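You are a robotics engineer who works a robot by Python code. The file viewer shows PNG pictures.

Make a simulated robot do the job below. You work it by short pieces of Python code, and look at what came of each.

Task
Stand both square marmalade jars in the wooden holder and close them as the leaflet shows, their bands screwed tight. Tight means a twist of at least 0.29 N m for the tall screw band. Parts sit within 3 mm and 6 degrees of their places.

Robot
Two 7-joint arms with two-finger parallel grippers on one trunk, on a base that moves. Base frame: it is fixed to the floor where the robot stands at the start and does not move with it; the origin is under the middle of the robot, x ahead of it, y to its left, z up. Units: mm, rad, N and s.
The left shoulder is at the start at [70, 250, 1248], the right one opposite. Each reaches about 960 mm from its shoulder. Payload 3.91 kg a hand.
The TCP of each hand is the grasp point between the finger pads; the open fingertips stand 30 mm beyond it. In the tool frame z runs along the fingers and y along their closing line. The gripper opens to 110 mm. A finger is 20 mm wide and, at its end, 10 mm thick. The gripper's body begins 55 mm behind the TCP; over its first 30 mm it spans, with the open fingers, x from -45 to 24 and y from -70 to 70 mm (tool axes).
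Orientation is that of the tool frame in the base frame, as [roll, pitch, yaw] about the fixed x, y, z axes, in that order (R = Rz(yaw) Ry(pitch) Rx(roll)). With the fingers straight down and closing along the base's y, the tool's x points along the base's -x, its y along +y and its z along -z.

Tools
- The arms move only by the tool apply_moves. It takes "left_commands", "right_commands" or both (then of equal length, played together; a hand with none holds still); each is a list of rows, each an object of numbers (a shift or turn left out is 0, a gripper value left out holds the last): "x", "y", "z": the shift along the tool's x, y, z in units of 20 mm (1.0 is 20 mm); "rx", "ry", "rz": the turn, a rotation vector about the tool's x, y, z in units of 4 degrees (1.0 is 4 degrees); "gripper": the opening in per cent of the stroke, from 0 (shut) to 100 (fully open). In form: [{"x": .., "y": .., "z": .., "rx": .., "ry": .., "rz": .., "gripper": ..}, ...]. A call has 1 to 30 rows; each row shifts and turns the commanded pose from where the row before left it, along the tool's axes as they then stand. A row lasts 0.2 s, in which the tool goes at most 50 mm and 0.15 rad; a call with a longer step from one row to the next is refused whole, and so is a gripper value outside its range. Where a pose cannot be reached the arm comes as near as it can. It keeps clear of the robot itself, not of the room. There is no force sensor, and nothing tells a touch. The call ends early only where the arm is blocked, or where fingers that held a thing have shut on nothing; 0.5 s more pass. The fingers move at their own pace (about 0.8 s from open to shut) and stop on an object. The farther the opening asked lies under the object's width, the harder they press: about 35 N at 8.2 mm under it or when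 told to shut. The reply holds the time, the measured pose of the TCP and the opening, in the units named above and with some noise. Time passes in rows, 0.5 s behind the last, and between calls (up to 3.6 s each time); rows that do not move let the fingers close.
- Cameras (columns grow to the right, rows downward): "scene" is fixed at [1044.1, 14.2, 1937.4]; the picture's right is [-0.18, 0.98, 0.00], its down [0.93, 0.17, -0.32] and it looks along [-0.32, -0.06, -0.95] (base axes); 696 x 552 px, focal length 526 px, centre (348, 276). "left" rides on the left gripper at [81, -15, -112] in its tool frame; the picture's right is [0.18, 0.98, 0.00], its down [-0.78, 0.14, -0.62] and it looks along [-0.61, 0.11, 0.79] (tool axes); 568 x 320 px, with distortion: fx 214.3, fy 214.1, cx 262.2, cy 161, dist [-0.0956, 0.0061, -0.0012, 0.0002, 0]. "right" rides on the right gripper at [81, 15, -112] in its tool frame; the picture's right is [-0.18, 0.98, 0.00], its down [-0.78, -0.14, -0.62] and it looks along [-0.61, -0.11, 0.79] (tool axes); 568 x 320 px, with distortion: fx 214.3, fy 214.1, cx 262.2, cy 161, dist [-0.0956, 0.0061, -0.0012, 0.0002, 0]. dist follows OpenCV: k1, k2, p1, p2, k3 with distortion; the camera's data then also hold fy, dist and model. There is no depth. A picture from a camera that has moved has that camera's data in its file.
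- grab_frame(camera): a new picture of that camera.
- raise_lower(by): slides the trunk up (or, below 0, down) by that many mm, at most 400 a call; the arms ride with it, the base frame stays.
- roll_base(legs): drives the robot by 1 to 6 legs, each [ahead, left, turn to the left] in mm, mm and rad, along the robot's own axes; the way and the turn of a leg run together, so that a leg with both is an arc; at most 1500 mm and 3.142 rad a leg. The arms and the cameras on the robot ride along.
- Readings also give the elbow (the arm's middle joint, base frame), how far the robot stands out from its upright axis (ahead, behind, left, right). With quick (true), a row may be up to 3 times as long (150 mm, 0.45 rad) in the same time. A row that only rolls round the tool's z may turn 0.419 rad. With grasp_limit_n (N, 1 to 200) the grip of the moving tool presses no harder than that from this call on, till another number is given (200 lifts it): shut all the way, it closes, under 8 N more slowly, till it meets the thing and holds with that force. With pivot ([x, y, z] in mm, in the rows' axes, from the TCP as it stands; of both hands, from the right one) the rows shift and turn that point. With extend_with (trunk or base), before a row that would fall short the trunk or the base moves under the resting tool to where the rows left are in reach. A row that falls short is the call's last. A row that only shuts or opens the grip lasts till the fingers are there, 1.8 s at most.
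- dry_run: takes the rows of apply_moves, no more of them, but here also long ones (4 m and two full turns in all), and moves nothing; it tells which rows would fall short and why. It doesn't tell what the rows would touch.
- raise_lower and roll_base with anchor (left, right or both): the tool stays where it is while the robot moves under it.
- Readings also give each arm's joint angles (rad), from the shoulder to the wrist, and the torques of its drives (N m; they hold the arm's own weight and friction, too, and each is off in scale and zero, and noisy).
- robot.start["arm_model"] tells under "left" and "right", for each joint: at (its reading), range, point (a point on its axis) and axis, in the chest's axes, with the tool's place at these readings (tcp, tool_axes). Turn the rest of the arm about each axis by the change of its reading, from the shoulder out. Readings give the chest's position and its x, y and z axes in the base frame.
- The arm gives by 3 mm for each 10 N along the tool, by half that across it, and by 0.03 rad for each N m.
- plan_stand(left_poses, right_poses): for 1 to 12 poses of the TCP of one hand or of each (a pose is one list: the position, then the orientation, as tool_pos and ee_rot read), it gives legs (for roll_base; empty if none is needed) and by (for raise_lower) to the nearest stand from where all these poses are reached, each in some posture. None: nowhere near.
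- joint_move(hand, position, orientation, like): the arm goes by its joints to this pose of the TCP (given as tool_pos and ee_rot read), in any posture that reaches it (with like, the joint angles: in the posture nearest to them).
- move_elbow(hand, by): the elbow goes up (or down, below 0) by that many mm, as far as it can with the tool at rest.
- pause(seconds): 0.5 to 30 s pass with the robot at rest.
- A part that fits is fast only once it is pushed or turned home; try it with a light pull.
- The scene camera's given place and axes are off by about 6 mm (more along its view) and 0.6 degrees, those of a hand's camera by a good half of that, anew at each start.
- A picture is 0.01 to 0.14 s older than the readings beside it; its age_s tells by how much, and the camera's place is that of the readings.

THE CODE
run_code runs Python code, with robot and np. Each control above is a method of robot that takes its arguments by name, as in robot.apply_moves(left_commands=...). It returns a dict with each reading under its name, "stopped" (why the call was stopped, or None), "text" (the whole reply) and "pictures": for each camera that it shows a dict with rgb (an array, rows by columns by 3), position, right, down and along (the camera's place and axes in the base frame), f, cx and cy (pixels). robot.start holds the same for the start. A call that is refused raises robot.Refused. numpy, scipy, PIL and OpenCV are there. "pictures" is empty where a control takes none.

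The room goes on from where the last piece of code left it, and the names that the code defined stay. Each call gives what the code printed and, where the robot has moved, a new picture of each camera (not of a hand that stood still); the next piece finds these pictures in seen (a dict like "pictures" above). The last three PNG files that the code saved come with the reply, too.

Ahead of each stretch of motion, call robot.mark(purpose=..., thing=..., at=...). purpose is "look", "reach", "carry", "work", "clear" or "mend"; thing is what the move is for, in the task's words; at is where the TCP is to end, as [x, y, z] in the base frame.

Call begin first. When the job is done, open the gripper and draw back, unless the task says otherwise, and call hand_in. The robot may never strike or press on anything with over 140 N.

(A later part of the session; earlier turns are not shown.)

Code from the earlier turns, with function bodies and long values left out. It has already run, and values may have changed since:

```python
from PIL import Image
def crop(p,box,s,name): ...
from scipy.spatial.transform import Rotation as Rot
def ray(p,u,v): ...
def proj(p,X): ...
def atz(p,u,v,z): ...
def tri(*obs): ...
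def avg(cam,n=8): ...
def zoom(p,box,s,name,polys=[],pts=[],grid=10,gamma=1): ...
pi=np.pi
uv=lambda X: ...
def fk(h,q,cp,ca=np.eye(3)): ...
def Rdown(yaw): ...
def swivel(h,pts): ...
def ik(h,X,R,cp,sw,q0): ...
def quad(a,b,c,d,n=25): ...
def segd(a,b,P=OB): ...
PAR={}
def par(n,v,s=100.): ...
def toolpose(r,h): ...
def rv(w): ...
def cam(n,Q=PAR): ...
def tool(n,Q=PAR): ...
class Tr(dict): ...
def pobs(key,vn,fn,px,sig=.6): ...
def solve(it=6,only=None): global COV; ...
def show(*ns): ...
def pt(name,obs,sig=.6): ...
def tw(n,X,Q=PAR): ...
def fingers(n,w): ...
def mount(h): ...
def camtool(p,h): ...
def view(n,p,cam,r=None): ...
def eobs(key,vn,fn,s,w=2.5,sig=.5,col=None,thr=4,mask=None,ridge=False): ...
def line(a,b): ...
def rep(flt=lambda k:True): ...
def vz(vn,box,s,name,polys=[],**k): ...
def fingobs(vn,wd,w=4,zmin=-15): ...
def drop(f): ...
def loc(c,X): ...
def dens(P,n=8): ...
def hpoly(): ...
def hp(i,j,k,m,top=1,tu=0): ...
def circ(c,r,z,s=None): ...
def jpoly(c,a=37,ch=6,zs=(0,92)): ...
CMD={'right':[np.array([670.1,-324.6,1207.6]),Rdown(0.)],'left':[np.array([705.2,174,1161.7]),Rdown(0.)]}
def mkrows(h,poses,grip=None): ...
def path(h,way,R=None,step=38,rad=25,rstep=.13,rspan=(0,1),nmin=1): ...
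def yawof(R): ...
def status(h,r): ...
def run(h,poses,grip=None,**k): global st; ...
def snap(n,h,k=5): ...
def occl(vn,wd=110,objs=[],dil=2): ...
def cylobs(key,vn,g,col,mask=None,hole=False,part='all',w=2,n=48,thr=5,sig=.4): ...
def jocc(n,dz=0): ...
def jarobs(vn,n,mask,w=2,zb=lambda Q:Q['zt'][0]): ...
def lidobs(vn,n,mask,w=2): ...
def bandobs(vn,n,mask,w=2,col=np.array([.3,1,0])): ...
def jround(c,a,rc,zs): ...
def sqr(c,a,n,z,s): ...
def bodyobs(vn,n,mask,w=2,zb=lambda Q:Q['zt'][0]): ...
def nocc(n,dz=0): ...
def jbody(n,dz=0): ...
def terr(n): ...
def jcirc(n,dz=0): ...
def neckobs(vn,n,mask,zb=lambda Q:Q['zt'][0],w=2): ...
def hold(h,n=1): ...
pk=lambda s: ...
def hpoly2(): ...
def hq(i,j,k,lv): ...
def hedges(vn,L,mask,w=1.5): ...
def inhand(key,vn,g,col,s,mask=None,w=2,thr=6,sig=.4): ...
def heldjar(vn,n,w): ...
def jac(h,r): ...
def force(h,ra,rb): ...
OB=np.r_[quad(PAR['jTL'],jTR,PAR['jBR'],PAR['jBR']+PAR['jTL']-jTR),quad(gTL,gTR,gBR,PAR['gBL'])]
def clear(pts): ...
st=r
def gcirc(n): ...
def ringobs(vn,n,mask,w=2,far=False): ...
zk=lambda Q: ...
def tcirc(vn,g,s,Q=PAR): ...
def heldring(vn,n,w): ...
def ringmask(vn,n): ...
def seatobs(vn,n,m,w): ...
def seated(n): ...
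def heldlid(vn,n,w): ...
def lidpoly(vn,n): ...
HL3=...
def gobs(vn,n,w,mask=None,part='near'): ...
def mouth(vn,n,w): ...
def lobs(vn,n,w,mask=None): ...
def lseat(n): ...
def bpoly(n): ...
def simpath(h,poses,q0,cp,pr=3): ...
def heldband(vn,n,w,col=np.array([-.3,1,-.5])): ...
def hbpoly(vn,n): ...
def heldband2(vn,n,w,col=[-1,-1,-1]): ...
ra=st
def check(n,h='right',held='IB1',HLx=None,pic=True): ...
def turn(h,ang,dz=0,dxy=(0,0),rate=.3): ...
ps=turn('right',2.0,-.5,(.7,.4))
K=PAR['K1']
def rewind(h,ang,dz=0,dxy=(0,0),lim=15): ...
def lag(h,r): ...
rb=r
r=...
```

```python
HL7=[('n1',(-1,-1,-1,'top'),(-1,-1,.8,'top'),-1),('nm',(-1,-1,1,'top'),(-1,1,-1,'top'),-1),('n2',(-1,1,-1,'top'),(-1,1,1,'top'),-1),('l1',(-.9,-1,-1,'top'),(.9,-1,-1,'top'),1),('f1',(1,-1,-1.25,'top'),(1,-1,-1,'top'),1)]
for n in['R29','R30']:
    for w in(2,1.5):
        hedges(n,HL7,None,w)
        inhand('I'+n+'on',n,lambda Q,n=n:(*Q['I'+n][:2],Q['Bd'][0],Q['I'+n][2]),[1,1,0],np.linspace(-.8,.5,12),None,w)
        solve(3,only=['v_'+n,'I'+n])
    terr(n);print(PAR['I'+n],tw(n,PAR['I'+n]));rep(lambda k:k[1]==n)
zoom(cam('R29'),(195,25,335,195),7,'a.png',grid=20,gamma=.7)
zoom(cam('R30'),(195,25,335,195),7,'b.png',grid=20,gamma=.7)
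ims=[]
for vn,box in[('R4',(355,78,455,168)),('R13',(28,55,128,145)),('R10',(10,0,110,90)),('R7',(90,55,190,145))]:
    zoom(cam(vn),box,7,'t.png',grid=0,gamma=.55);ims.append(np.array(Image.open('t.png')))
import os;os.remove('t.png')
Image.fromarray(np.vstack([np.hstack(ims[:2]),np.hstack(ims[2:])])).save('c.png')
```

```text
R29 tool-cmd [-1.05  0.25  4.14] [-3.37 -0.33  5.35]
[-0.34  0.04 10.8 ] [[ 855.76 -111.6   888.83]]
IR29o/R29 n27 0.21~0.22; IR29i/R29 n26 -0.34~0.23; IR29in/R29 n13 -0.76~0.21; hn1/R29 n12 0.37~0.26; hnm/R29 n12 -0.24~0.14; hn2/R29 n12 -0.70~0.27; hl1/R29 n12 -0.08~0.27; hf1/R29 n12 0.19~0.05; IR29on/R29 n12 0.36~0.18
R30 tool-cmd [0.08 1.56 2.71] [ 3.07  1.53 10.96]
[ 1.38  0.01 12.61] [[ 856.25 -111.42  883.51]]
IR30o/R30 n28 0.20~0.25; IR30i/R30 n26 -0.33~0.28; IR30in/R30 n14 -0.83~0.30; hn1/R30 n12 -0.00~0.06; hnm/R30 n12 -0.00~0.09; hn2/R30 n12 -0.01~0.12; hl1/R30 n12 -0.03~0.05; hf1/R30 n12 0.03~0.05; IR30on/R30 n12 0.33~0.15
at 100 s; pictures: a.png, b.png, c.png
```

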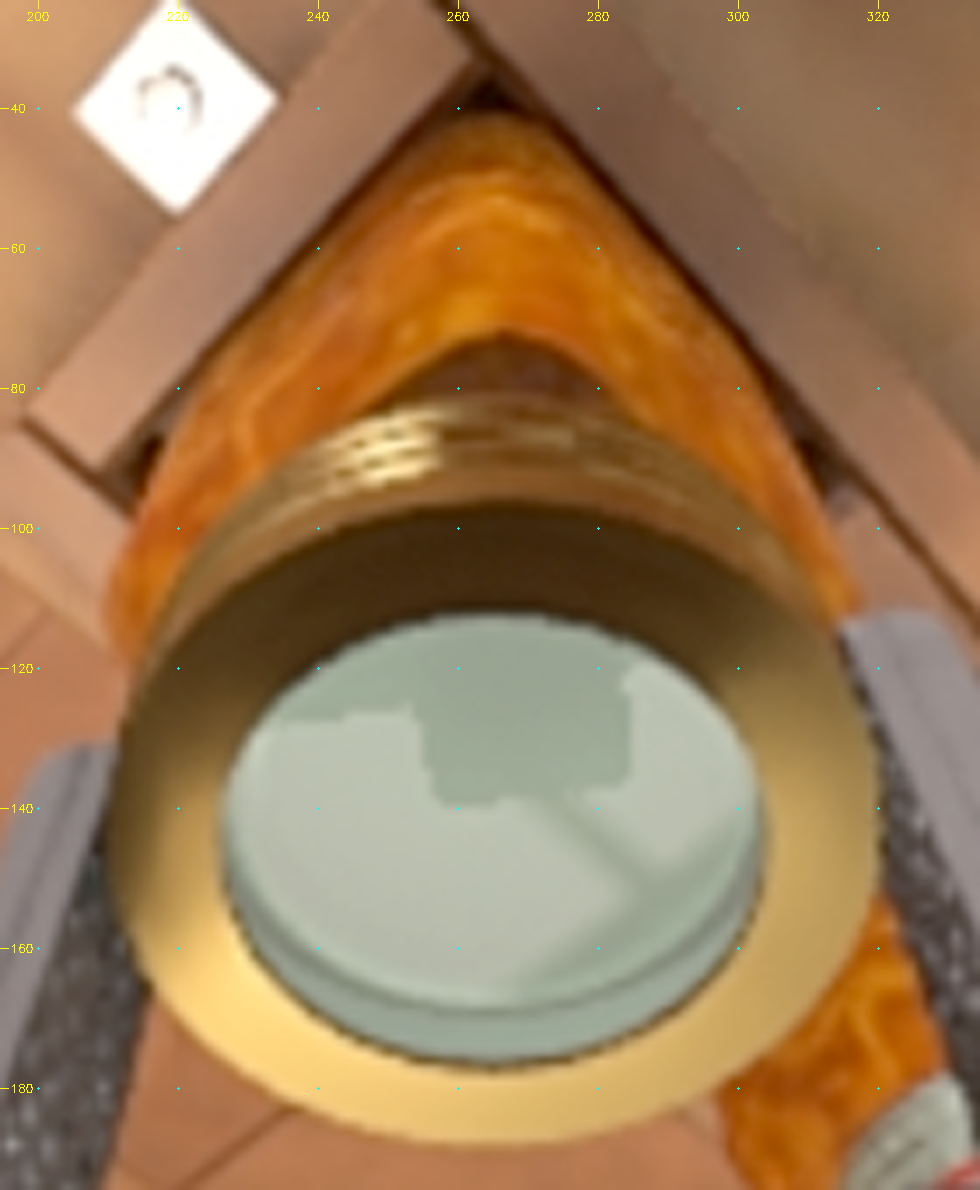

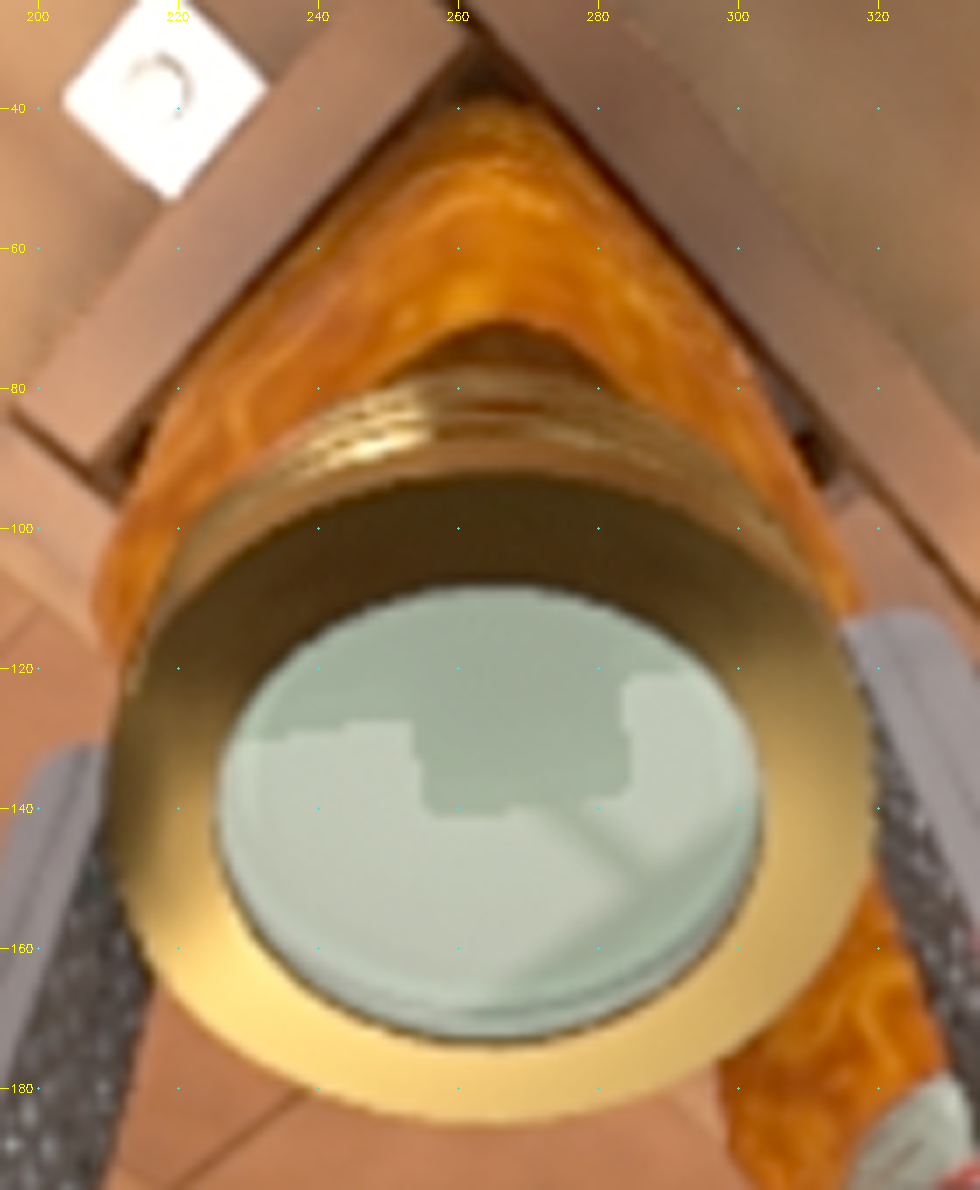

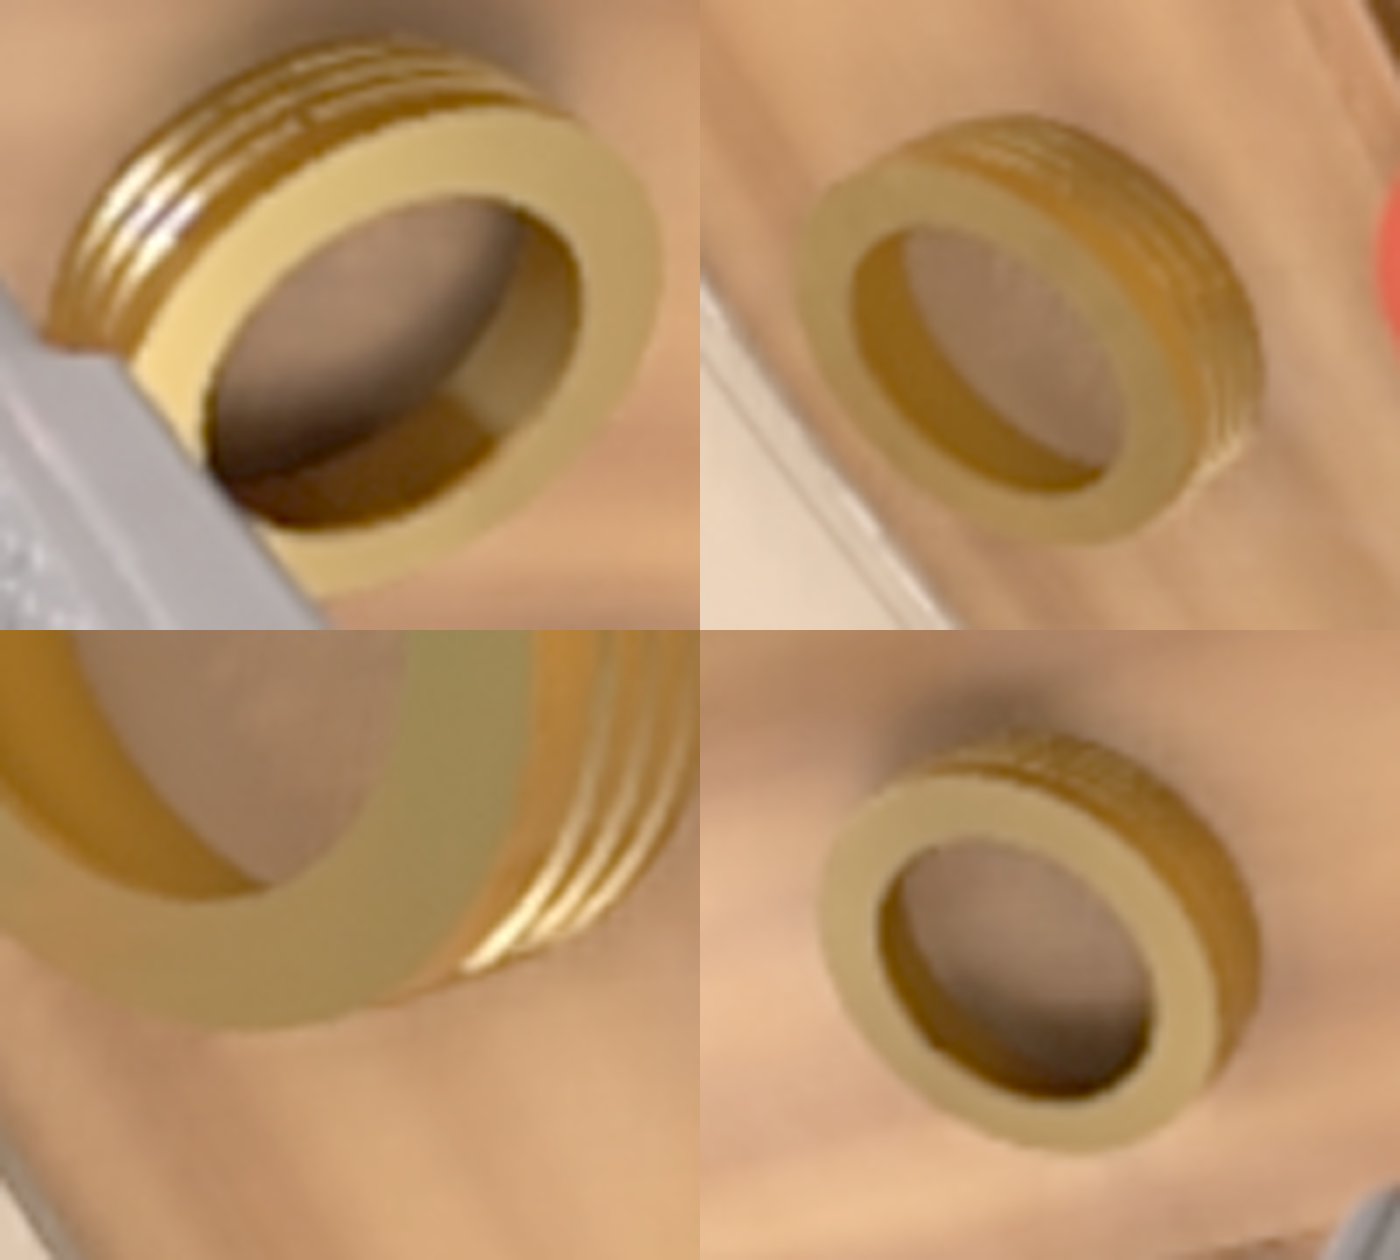

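```python
r=run('right',hold('right')+turn('right',.18,1.0,(0,.6),.06),grip=0,grasp_limit_n=22);print(force('right',rb,r))
check('R31',HLx=None,held='IR30')
n='R31'
for w in(2,1.5):
    hedges(n,HL7,None,w)
    inhand('I'+n+'on',n,lambda Q,n=n:(*Q['I'+n][:2],Q['Bd'][0],Q['I'+n][2]),[1,1,0],np.linspace(-.8,.5,12),None,w)
    solve(3,only=['v_'+n,'I'+n])
terr(n);print(PAR['I'+n],tw(n,PAR['I'+n]))
zoom(cam('R31'),(195,25,335,195),7,'a.png',grid=20,gamma=.7)
```

```text
right t 101.2 stopped None | cmd [ 856.7  -111.14  894.42] 1.003 err [-0.4   0.94  1.38] mrad [ 0.86 -2.41 22.41] grip 72.7
   q [0.869, 0.316, -1.114, 1.169, -2.251, 1.47, 2.845] tau [15.33, 0.57, 6.97, 4.26, 0.4, 0.57, 0.68] swivel -0.53 clear 180 chest [203.1, 13.6, 1378.1]
[ 4.64  0.06 -2.41]
R31 tool-cmd [-0.69  0.89  1.31] [ 0.51 -2.41 22.19]
in hand [ 1.69  0.12 11.27] band top [[ 855.05 -111.63  884.45]]
R31 tool-cmd [-0.29  0.52  1.36] [ 0.3  -2.6  22.76]
[ 1.    0.08 11.89] [[ 855.86 -111.44  883.89]]
at 101 s; pictures: scene, right, a.png
```

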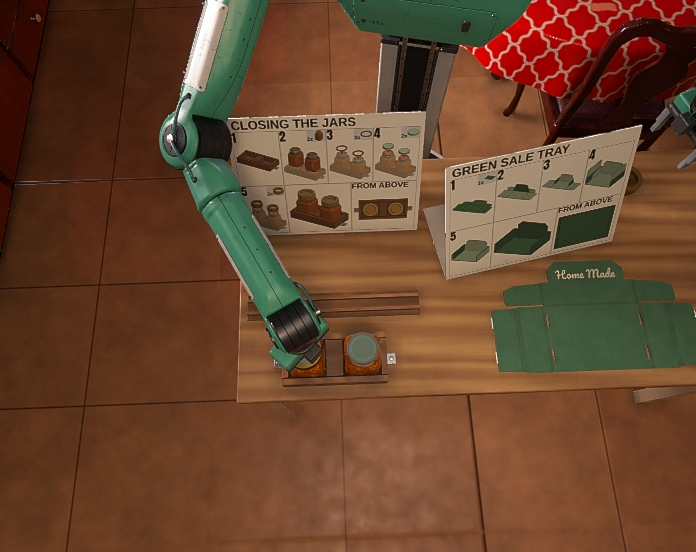

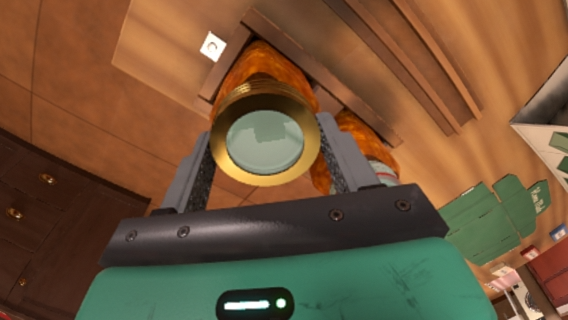

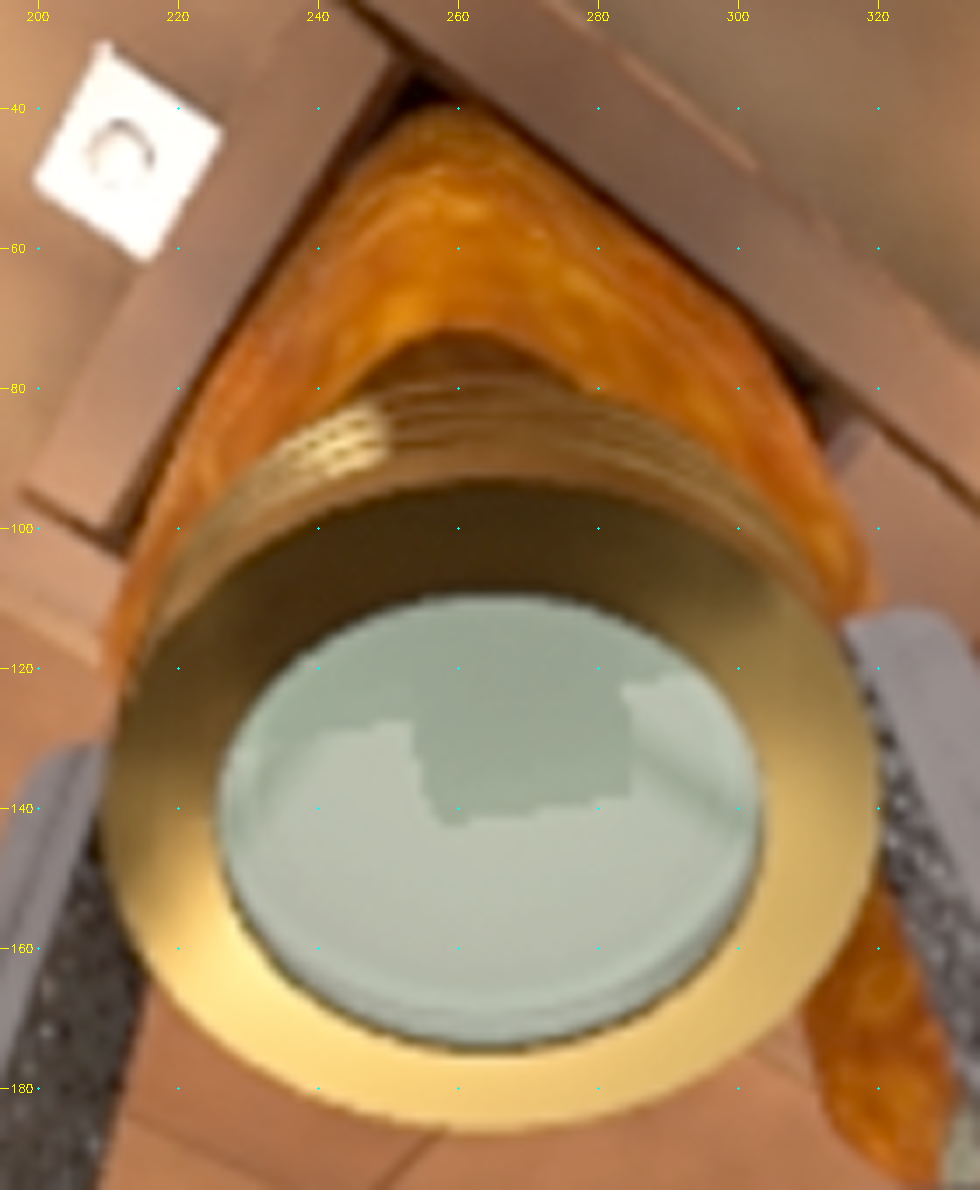

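```python
robot.mark(purpose='clear',thing='first tall screw band',at=[770,-380,1030])
c=CMD['right'][0]
ps=hold('right')+path('right',[[c[0],c[1],960],[770,-380,1030]],step=44,rad=30)
r=run('right',ps,grip=95)
snap('S32','scene');snap('L32','left');snap('R32','right')
par('K1b',[*PAR['K1'][:2],883.7],[3,3,5])
def kbobs(vn,n,w,col,mask=None):
    cylobs(n+'i',vn,lambda Q:(*Q[n][:2],Q['Bd'][1],Q[n][2],Q[n][2]),[0,0,-1],mask,w=w)
    cylobs(n+'o',vn,lambda Q:(*Q[n][:2],Q['Bd'][0],Q[n][2],Q[n][2]),col,mask,part='far',w=w)
for w in(4,2.5,1.5):
    for vn in['L20','L32']:bandobs(vn,'B2',None,w,np.array([0,1,-.5]));fingobs(vn,93.8,min(w,2))
    kbobs('S32','K1b',min(w,2),None);solve(2)
show('m_left','B2','Bd','K1b','zt');terr('L32');rep(lambda k:k[1] in('L32','S32'))
vz('L32',(200,40,320,170),7,'a.png',bpoly('B2'),grid=20)
vz('S32',(275,320,395,395),10,'b.png',hpoly2()[2:])
zoom(cam('R32'),(250,0,568,200),4,'c.png',grid=20)
```

```text
right t 105.0 stopped None | cmd [ 770. -380. 1030.] 1.003 err [-1.   0.3  0.5] mrad [ 0.52 -1.04  0.41] grip 95.5
   q [0.775, 0.977, -0.887, 1.693, -1.981, 1.6, 2.698] tau [12.83, 14.03, 8.59, 2.77, -0.25, 0.31, 0.03] swivel -0.29 clear 271 chest [202.3, 12.3, 1376.9]
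m_left [ 2.25 -1.28 -0.35 -7.28 -0.02 -3.8 ] +- [0.15 0.23 0.31 1.11 0.88 0.71]
B2 [266.55 579.23] +- [0.44 0.47]
Bd [36.5  25.86 23.25] +- [0.08 0.06 0.67]
K1b [ 858.01 -110.42  887.87] +- [0.94 0.71 4.22]
zt [751.11] +- [0.63]
L32 tool-cmd [-2.46  0.69  3.36] [1.27 0.87 3.35]
B2o/L32 n46 -0.24~0.20; B2i/L32 n48 0.40~0.15; fb-1/L32 n16 0.14~0.15; ft-1/L32 n8 -0.05~0.17; ff-1/L32 n4 0.15~0.15; fb1/L32 n16 0.01~0.27; ft1/L32 n8 0.02~0.25; ff1/L32 n4 0.07~0.15; K1bi/S32 n44 -0.31~0.70; K1bo/S32 n24 -0.23~0.25
at 105 s; pictures: scene, right, a.png, b.png, c.png
```

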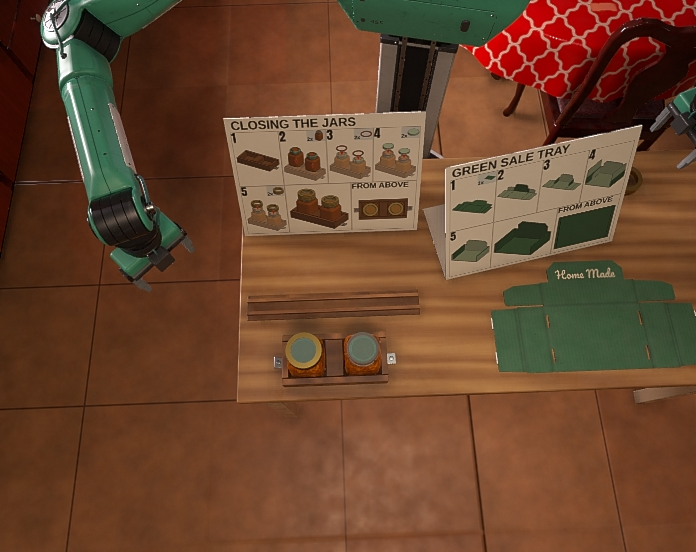

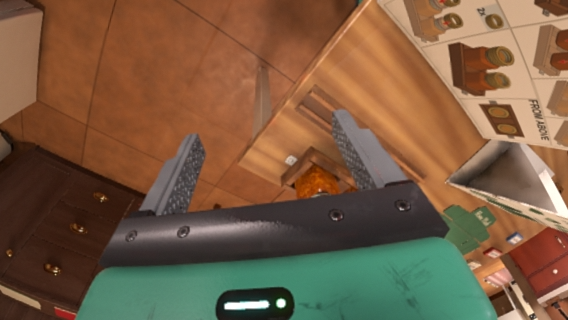

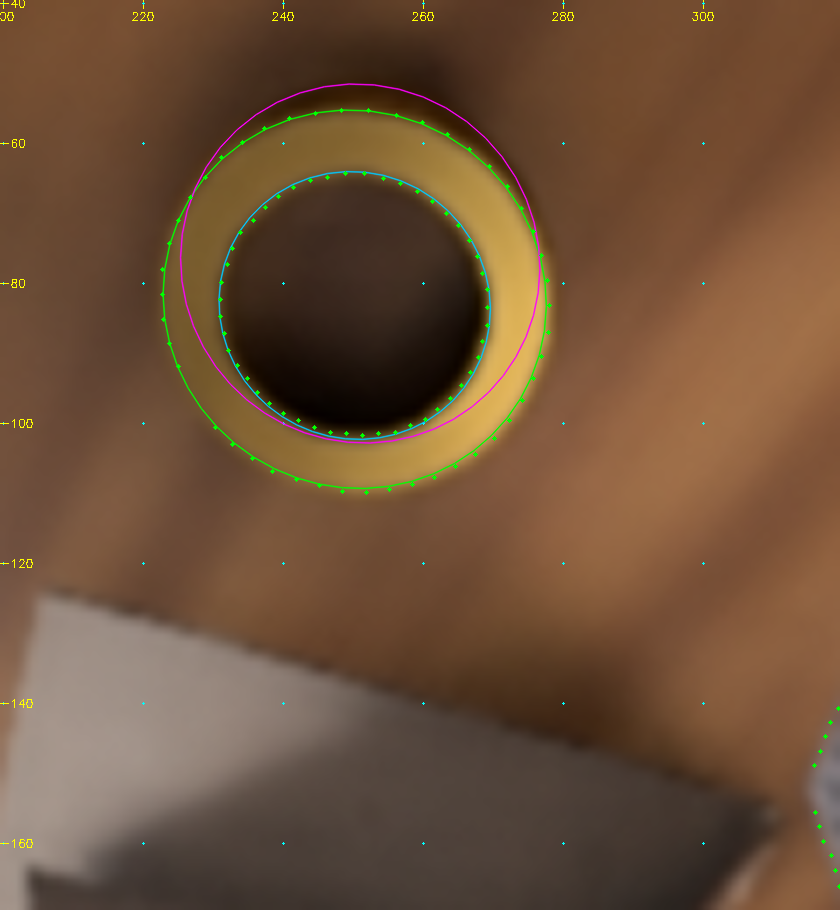

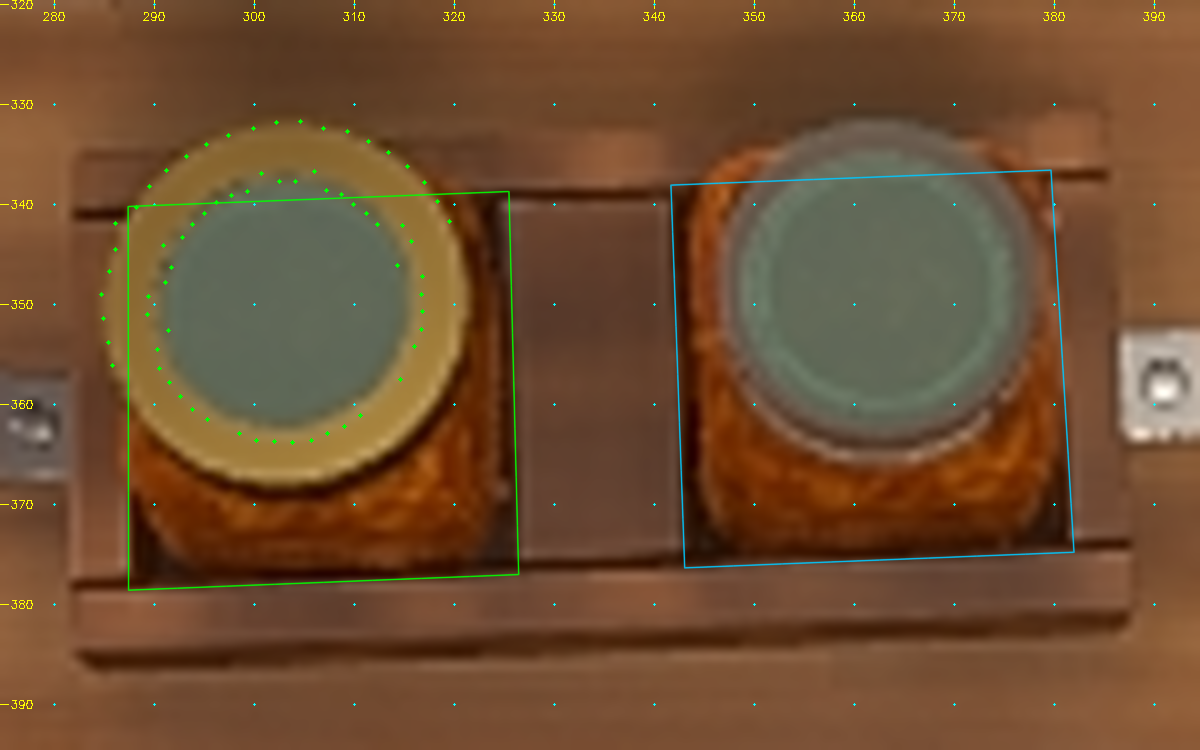

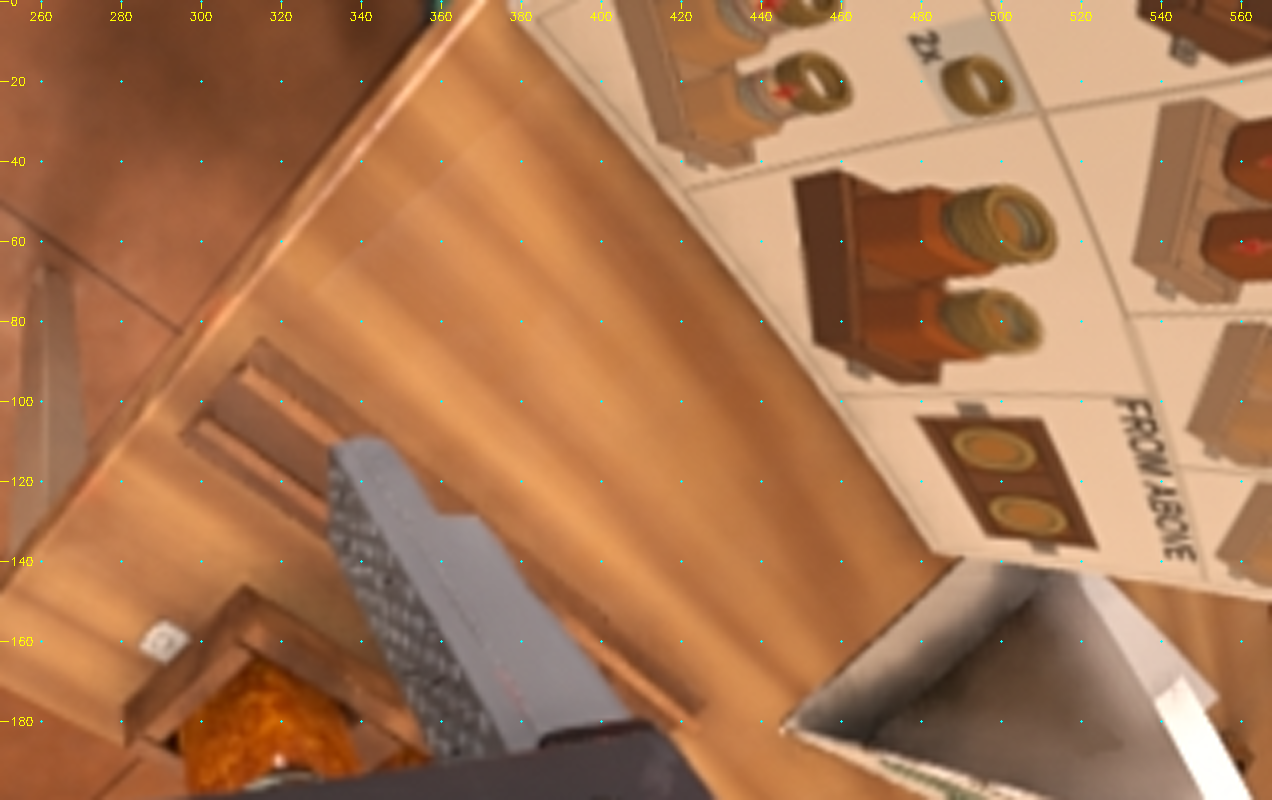

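```python
drop(lambda k:k[0][:3]=='K1b')
CMD['left'][0]=CMD['left'][0]+[-2.6,1,2.6]
B=PAR['B2'];robot.mark(purpose='reach',thing='second tall screw band',at=[float(B[0]),float(B[1]),786])
r=run('left',path('left',[[B[0],B[1]+1,850],[B[0],B[1],786]],step=30,rad=40))
snap('L33','left')
for w in(3,1.5):bandobs('L33','B2',occl('L33',94),w,np.array([0,1,-.5]));solve(2)
show('m_left','B2');terr('L33');t,R=tool('L33');print((np.r_[PAR['B2'],PAR['zt'][0]+PAR['Bd'][2]]-t)@R)
vz('L33',(170,60,350,200),6,'a.png',bpoly('B2'),grid=20,gamma=.7)
```

```text
left t 107.0 stopped None | cmd [266.55 579.23 786.  ] -1.0 err [ 0.65 -0.13  0.8 ] mrad [-1.16 -0.04 -0.59] grip 93.8
   q [0.855, 1.489, -2.489, 1.794, -0.225, -0.284, 0.853] tau [0.63, 10.31, -1.06, 1.36, 0.15, -0.24, 0.04] swivel 1.67 clear 97 chest [203.4, 12.7, 1378.9]
m_left [ 2.24 -1.34 -0.31 -7.53  0.07 -3.78] +- [0.15 0.23 0.31 1.07 0.87 0.7 ]
B2 [266.89 579.25] +- [0.35 0.37]
L33 tool-cmd [ 0.18 -0.05 -0.25] [-1.3   0.2  -0.04]
[-0.01  0.19 11.14]
at 107 s; pictures: scene, left, a.png
```

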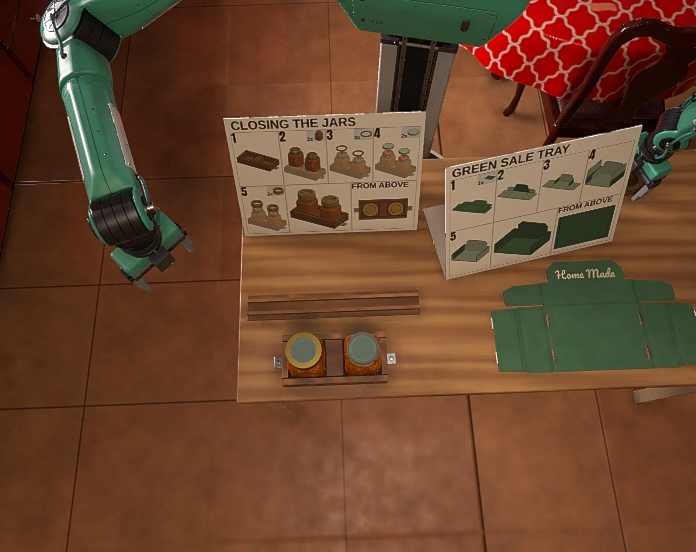

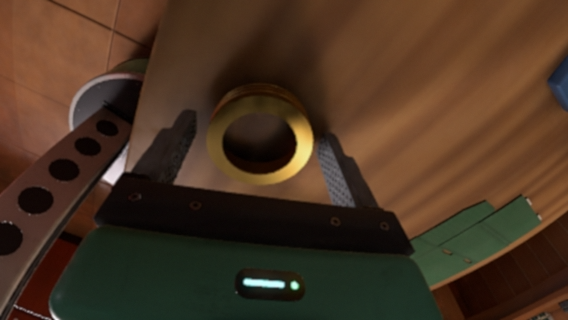

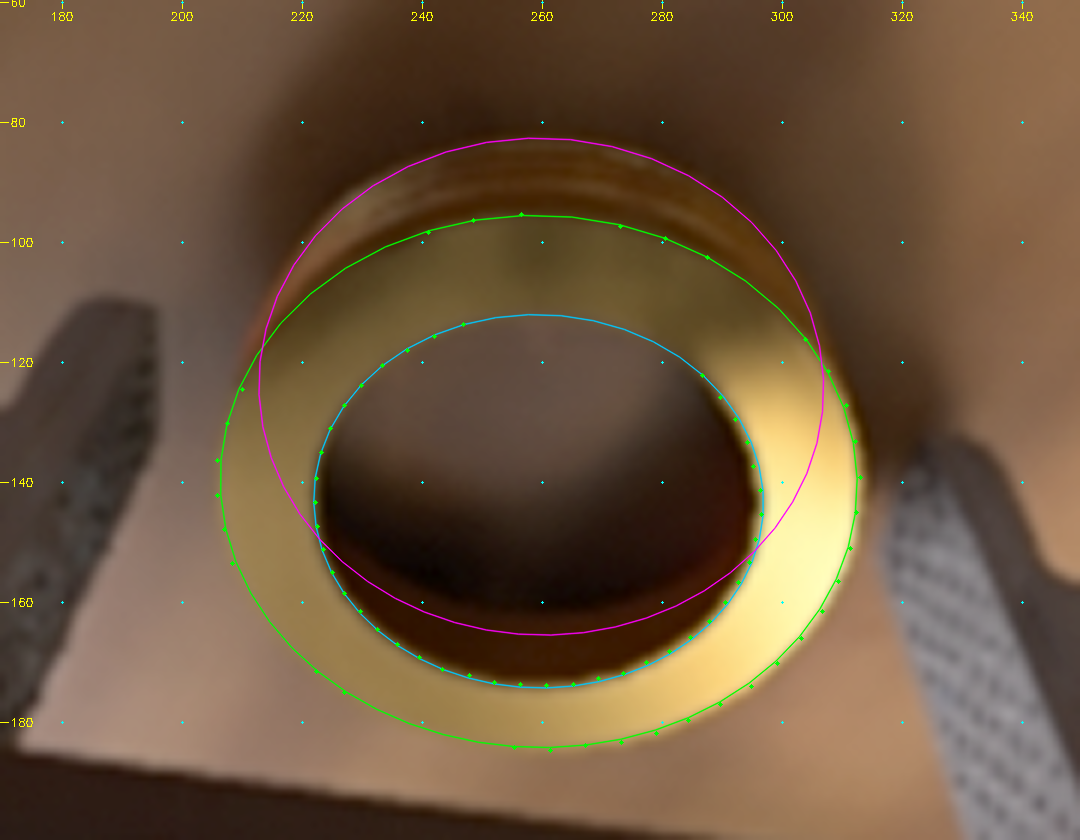

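```python
def path2(h,way,R,n,rad,rspan):
    fine=path(h,way,R,step=9,rad=rad);pts=np.array([CMD[h][0]]+[p for p,_ in fine]);L=np.r_[0,np.cumsum(np.linalg.norm(np.diff(pts,axis=0),axis=1))]
    v=np.minimum(1,np.minimum((np.arange(n)+1)/3.5,(n-np.arange(n))/4.5));s=np.cumsum(v)/v.sum()
    Ra=CMD[h][1];w=Rot.from_matrix(Ra.T@R).as_rotvec();q=np.clip(((np.arange(n)+1)/n-rspan[0])/(rspan[1]-rspan[0]),0,1)
    print('len',L[-1],'step',L[-1]/v.sum(),'rstep',np.diff(q).max()*np.linalg.norm(w))
    return [(np.array([np.interp(a*L[-1],L,pts[:,k]) for k in range(3)]),Ra@rv(w*b)) for a,b in zip(s,q)]
K=PAR['K2'];c=CMD['left'][0]
psb=path2('left',[[c[0]+5,c[1]+25,920],[530,620,1000],[K[0],K[1],965],[K[0],K[1],924]],Rdown(1.75),30,130,(.22,.95))
simpath('left',psb,st['left_joint angles'],np.array(st['chest position']),2)
print(robot.dry_run(left_commands=mkrows('left',psb))['text'])
print('hand clear',min(segd(p-[0,0,35],p+[0,0,190],OB) for p,R in psb),'cam clear',min(np.linalg.norm(OB-(p+R@[85,-15,-112]),axis=1).min() for p,R in psb))
```

```text
len 1066.317942818497 step 39.58634672808798 rstep 0.12557077625570837
[267. 581. 797.] [ 0.9   1.53 -2.51  1.82 -0.12 -0.28  0.72] elbow [ 282.  663. 1348.] sw 1.62 cl 97 e 0.0
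[269. 592. 853.] [ 0.7   1.72 -2.2   1.94  0.33 -0.27  0.17] elbow [ 232.  661. 1405.] sw 1.45 cl 110 e 0.1
[308. 604. 917.] [ 0.37  1.86 -1.74  2.04  0.81 -0.28 -0.27] elbow [ 231.  652. 1467.] sw 1.31 cl 147 e 0.1
[378. 611. 953.] [ 0.31  1.9  -1.48  2.05  1.23 -0.42 -0.55] elbow [ 238.  649. 1483.] sw 1.10 cl 192 e 0.0
[454. 610. 975.] [ 0.38  1.85 -1.32  2.01  1.4  -0.64 -0.41] elbow [ 240.  654. 1465.] sw 0.84 cl 247 e 0.0
[525. 581. 991.] [ 0.46  1.73 -1.18  1.99  1.39 -0.87 -0.09] elbow [ 256.  661. 1423.] sw 0.58 cl 292 e 0.0
[577. 522. 994.] [ 0.53  1.57 -1.09  2.01  1.3  -1.07  0.32] elbow [ 287.  663. 1367.] sw 0.35 cl 303 e 0.0
[612. 451. 990.] [ 0.59  1.38 -1.06  2.04  1.2  -1.24  0.73] elbow [ 329.  653. 1308.] sw 0.14 cl 292 e 0.0
[647. 380. 986.] [ 0.64  1.18 -1.05  2.02  1.12 -1.39  1.1 ] elbow [ 379.  626. 1250.] sw -0.06 cl 271 e 0.0
[682. 309. 982.] [ 0.7   0.96 -1.06  1.96  1.06 -1.52  1.44] elbow [ 432.  582. 1200.] sw -0.24 cl 242 e 0.0
[716. 238. 978.] [ 0.74  0.75 -1.06  1.85  0.99 -1.62  1.74] elbow [ 481.  525. 1162.] sw -0.39 cl 225 e 0.0
[751. 167. 974.] [ 0.78  0.55 -1.06  1.71  0.93 -1.68  2.01] elbow [ 522.  458. 1137.] sw -0.52 cl 214 e 0.0
[785.  96. 970.] [ 0.82  0.35 -1.05  1.52  0.86 -1.7   2.25] elbow [ 555.  384. 1126.] sw -0.63 cl 207 e 0.0
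[818.  29. 960.] [ 0.85  0.16 -1.04  1.29  0.79 -1.67  2.46] elbow [ 576.  309. 1126.] sw -0.72 cl 202 e 0.0
[830.   6. 933.] [ 0.84  0.07 -1.03  1.15  0.73 -1.61  2.6 ] elbow [ 575.  275. 1122.] sw -0.76 cl 191 e 0.0
[830.   6. 924.] [ 0.84  0.07 -1.04  1.13  0.73 -1.6   2.59] elbow [ 574.  274. 1120.] sw -0.76 cl 189 e 0.0
every row is in reach
hand clear 90.81396842885803 cam clear 184.71291522451781
at 107 s; pictures: scene
```

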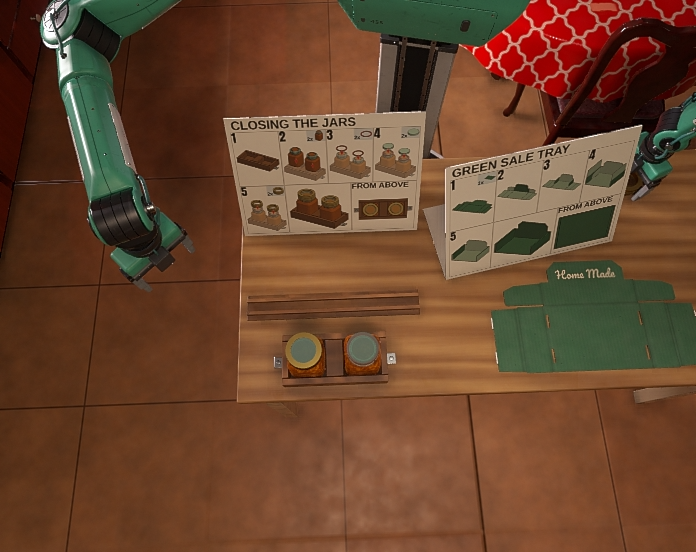

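```python
r=run('left',hold('left'),grip=0,grasp_limit_n=18)
assert 68<r['left_gripper_width']<78
K=PAR['K2'];c=CMD['left'][0];robot.mark(purpose='carry',thing='second tall screw band',at=[float(K[0]),float(K[1]),903])
psb=path2('left',[[c[0]+5,c[1]+25,920],[530,620,1000],[K[0]-1,K[1],965],[K[0]-1,K[1],926]],Rdown(1.9),30,130,(.22,.95))
r=run('left',psb)
snap('L34','left',8);terr('L34')
par('IB2',[0,0,11.1],[3,3,.5])
vz('L34',(170,0,350,200),6,'a.png',hbpoly('L34','IB2')+lseat('K2')[1:]+hpoly2()[2:],grid=20,gamma=.7)
```

```text
left t 108.7 stopped None | cmd [266.55 579.23 786.  ] -1.0 err [0.45 0.17 0.3 ] mrad [-0.82 -2.42 -1.59] grip 72.6
   q [0.845, 1.491, -2.48, 1.794, -0.243, -0.283, 0.866] tau [-0.23, 9.9, -0.47, 0.78, 0.2, -0.21, 0.04] swivel 1.67 clear 98 chest [203.4, 12.7, 1378.9]
len 1064.3194666326508 step 39.512154624547435 rstep 0.1324200913242016
left t 115.8 stopped None | cmd [828.51   5.55 926.  ] 1.9 err [ 3.39 -1.15 -0.5 ] mrad [1.37 2.16 2.59] grip 72.5
   q [0.787, 0.047, -0.934, 1.159, 0.63, -1.648, 2.704] tau [17.93, -3.13, 3.14, 4.9, 0.22, -0.12, -0.03] swivel -0.88 clear 171 chest [204.2, 9.4, 1379.3]
L34 tool-cmd [ 2.83 -0.47 -0.16] [1.15 2.39 1.63]
at 116 s; pictures: scene, left, a.png
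```

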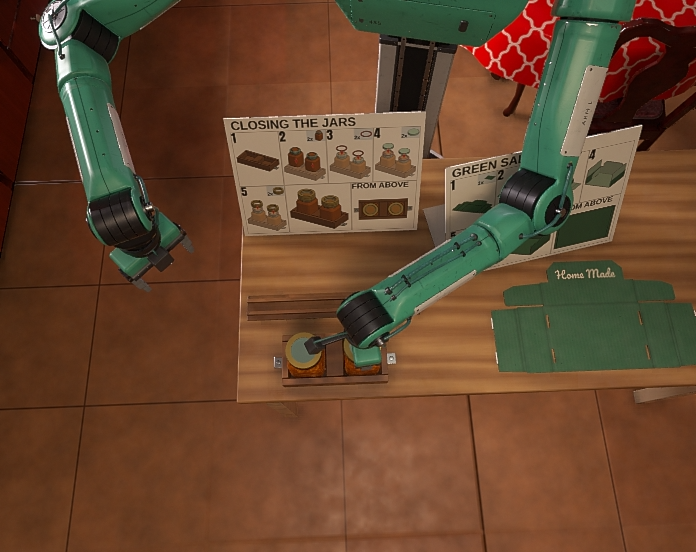

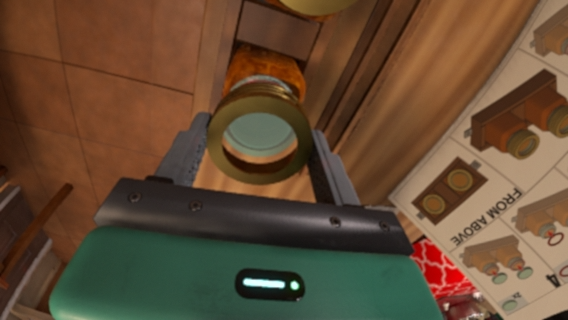

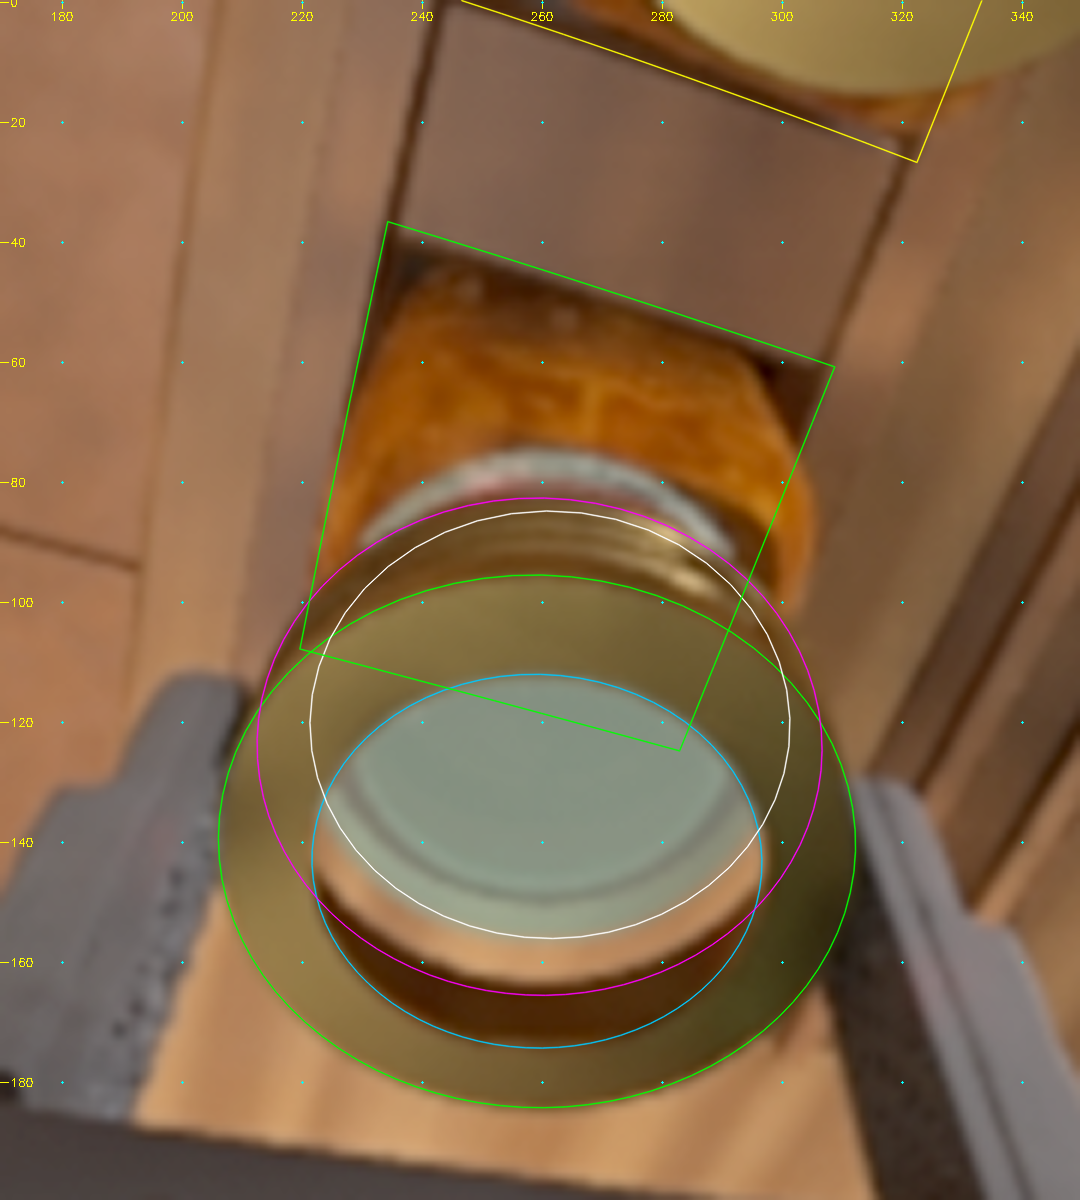

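```python
def heldbandL(vn,n,w):
    inhand(n+'o',vn,lambda Q:(*Q[n][:2],Q['Bd'][0],Q[n][2]),[1,1,1],pi+np.linspace(-.7,1.1,16),None,w,thr=4)
    inhand(n+'on',vn,lambda Q:(*Q[n][:2],Q['Bd'][0],Q[n][2]),[0,-1,-.5],np.linspace(-.6,.9,12),None,w,thr=3)
    inhand(n+'in',vn,lambda Q:(*Q[n][:2],Q['Bd'][1],Q[n][2]),[0,0,-1],np.linspace(-1,1.3,16),None,w,thr=4)
for w in(2.5,1.5):
    heldbandL('L34','IB2',w);heldband2('L34','IB2x' if 0 else 'IB2',w)
    inhand('IB2if','L34',lambda Q:(*Q['IB2'][:2],Q['Bd'][1],Q['IB2'][2]),[1,1,1],pi+np.linspace(-.7,1.1,14),None,w)
    lobs('L34','K2l',w,lambda px:(px[:,0]>228)&(px[:,0]<292)&(px[:,1]>135));hedges('L34',HL3[1:],None,w);solve(3)
show('m_left','IB2','K2','K2l','K2g');rep(lambda k:k[1]=='L34');terr('L34');print(tw('L34',PAR['IB2']+[0,0,23.5]),zk(PAR)+PAR['Jd'][4])
vz('L34',(200,65,320,195),8,'a.png',hbpoly('L34','IB2')[:2]+lseat('K2')[1:],grid=20,gamma=.7)
print('R27',tool('R27')[0],tw('R27',PAR['IR27']),'R31',tw('R31',PAR['IR31']))
```

```text
m_left [ 2.23 -1.33 -0.29 -6.96  0.18 -3.72] +- [0.15 0.22 0.28 1.02 0.86 0.68]
IB2 [ 0.08  0.14 10.68] +- [0.23 0.11 0.32]
K2 [829.51   5.63   0.22] +- [0.18 0.2  0.05]
K2l [829.73   5.63  -0.11] +- [0.19 0.24 0.36]
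K2g [829.7    5.23] +- [0.18 0.18]
IB2o/L34 n16 -0.03~0.10; IB2on/L34 n12 0.06~0.21; IB2ib/L34 n16 -0.12~0.10; IB2in/L34 n10 -0.19~0.12; IB2if/L34 n11 0.13~0.38; K2l/L34 n15 -0.00~0.12; hl2/L34 n12 0.06~0.14; hnm/L34 n12 0.00~0.09; hfm/L34 n12 -0.02~0.11
L34 tool-cmd [ 2.44 -1.31 -0.28] [0.74 2.5  1.59]
[[830.76   4.14 891.54]] 867.1408207998887
R27 [ 855.71 -111.98  903.19] [[ 855.64 -111.96  892.51]] R31 [[ 855.93 -111.44  883.62]]
at 116 s; pictures: a.png
```

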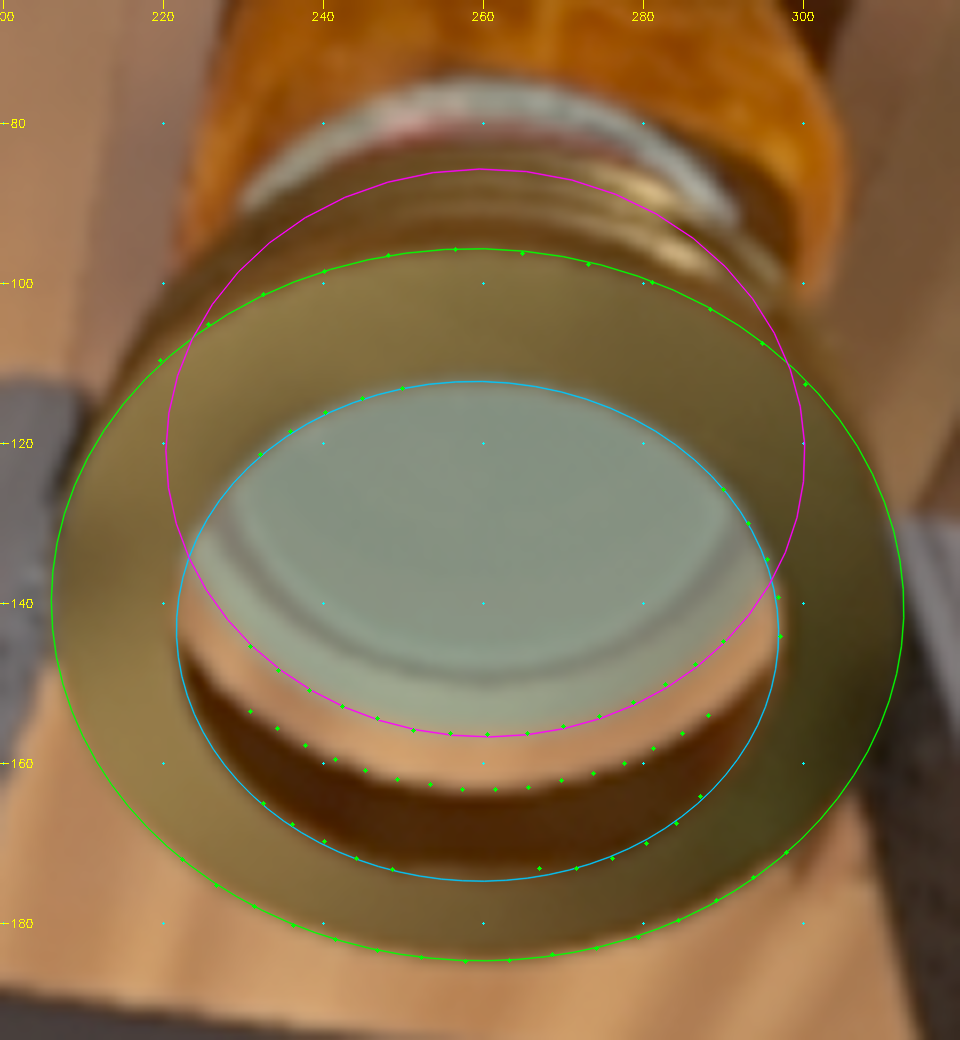

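```python
ra=st;c=CMD['left'][0]
r=run('left',path('left',[[c[0]-1.1,c[1]+1.4,922],[c[0]-1.1,c[1]+1.4,900]],step=5.5));print(force('left',ra,r))
def checkL(n,HLx=None,held='IB2'):
    snap(n,'left',5);par('I'+n,PAR[held],[2,2,2])
    for w in(3,1.5):
        inhand('I'+n+'o',n,lambda Q:(*Q['I'+n][:2],Q['Bd'][0],Q['I'+n][2]),None,np.r_[np.linspace(-.6,.9,10),pi+np.linspace(-1.2,1.6,22)],None,w,thr=4)
        inhand('I'+n+'in',n,lambda Q:(*Q['I'+n][:2],Q['Bd'][1],Q['I'+n][2]),[0,0,-1],np.linspace(-1.2,1.5,16),None,w,thr=4)
        if HLx: hedges(n,HLx,None,min(w,2))
        solve(3,only=['v_'+n,'I'+n])
    terr(n);print('in hand',PAR['I'+n],'band top',tw(n,PAR['I'+n]))
checkL('L35',HL3[1:])
vz('L35',(170,0,350,200),5,'a.png',hbpoly('L35','IB2')+hpoly2()[2:],grid=20,gamma=.7)
```

```text
left t 117.4 stopped None | cmd [827.41   6.95 900.  ] 1.9 err [ 2.19 -1.65  3.  ] mrad [2.71 1.36 2.59] grip 72.6
   q [0.766, 0.04, -0.939, 1.119, 0.611, -1.602, 2.69] tau [13.32, -3.17, 1.95, 2.8, 0.45, 0.18, -0.02] swivel -0.88 clear 164 chest [205.0, 10.1, 1379.7]
[-0.43  1.94  8.23]
L35 tool-cmd [ 1.51 -1.03  2.91] [ 3.52 -0.41  2.72]
in hand [ 0.34  0.09 10.61] band top [[828.95   5.61 892.29]]
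at 117 s; pictures: scene, left, a.png
```

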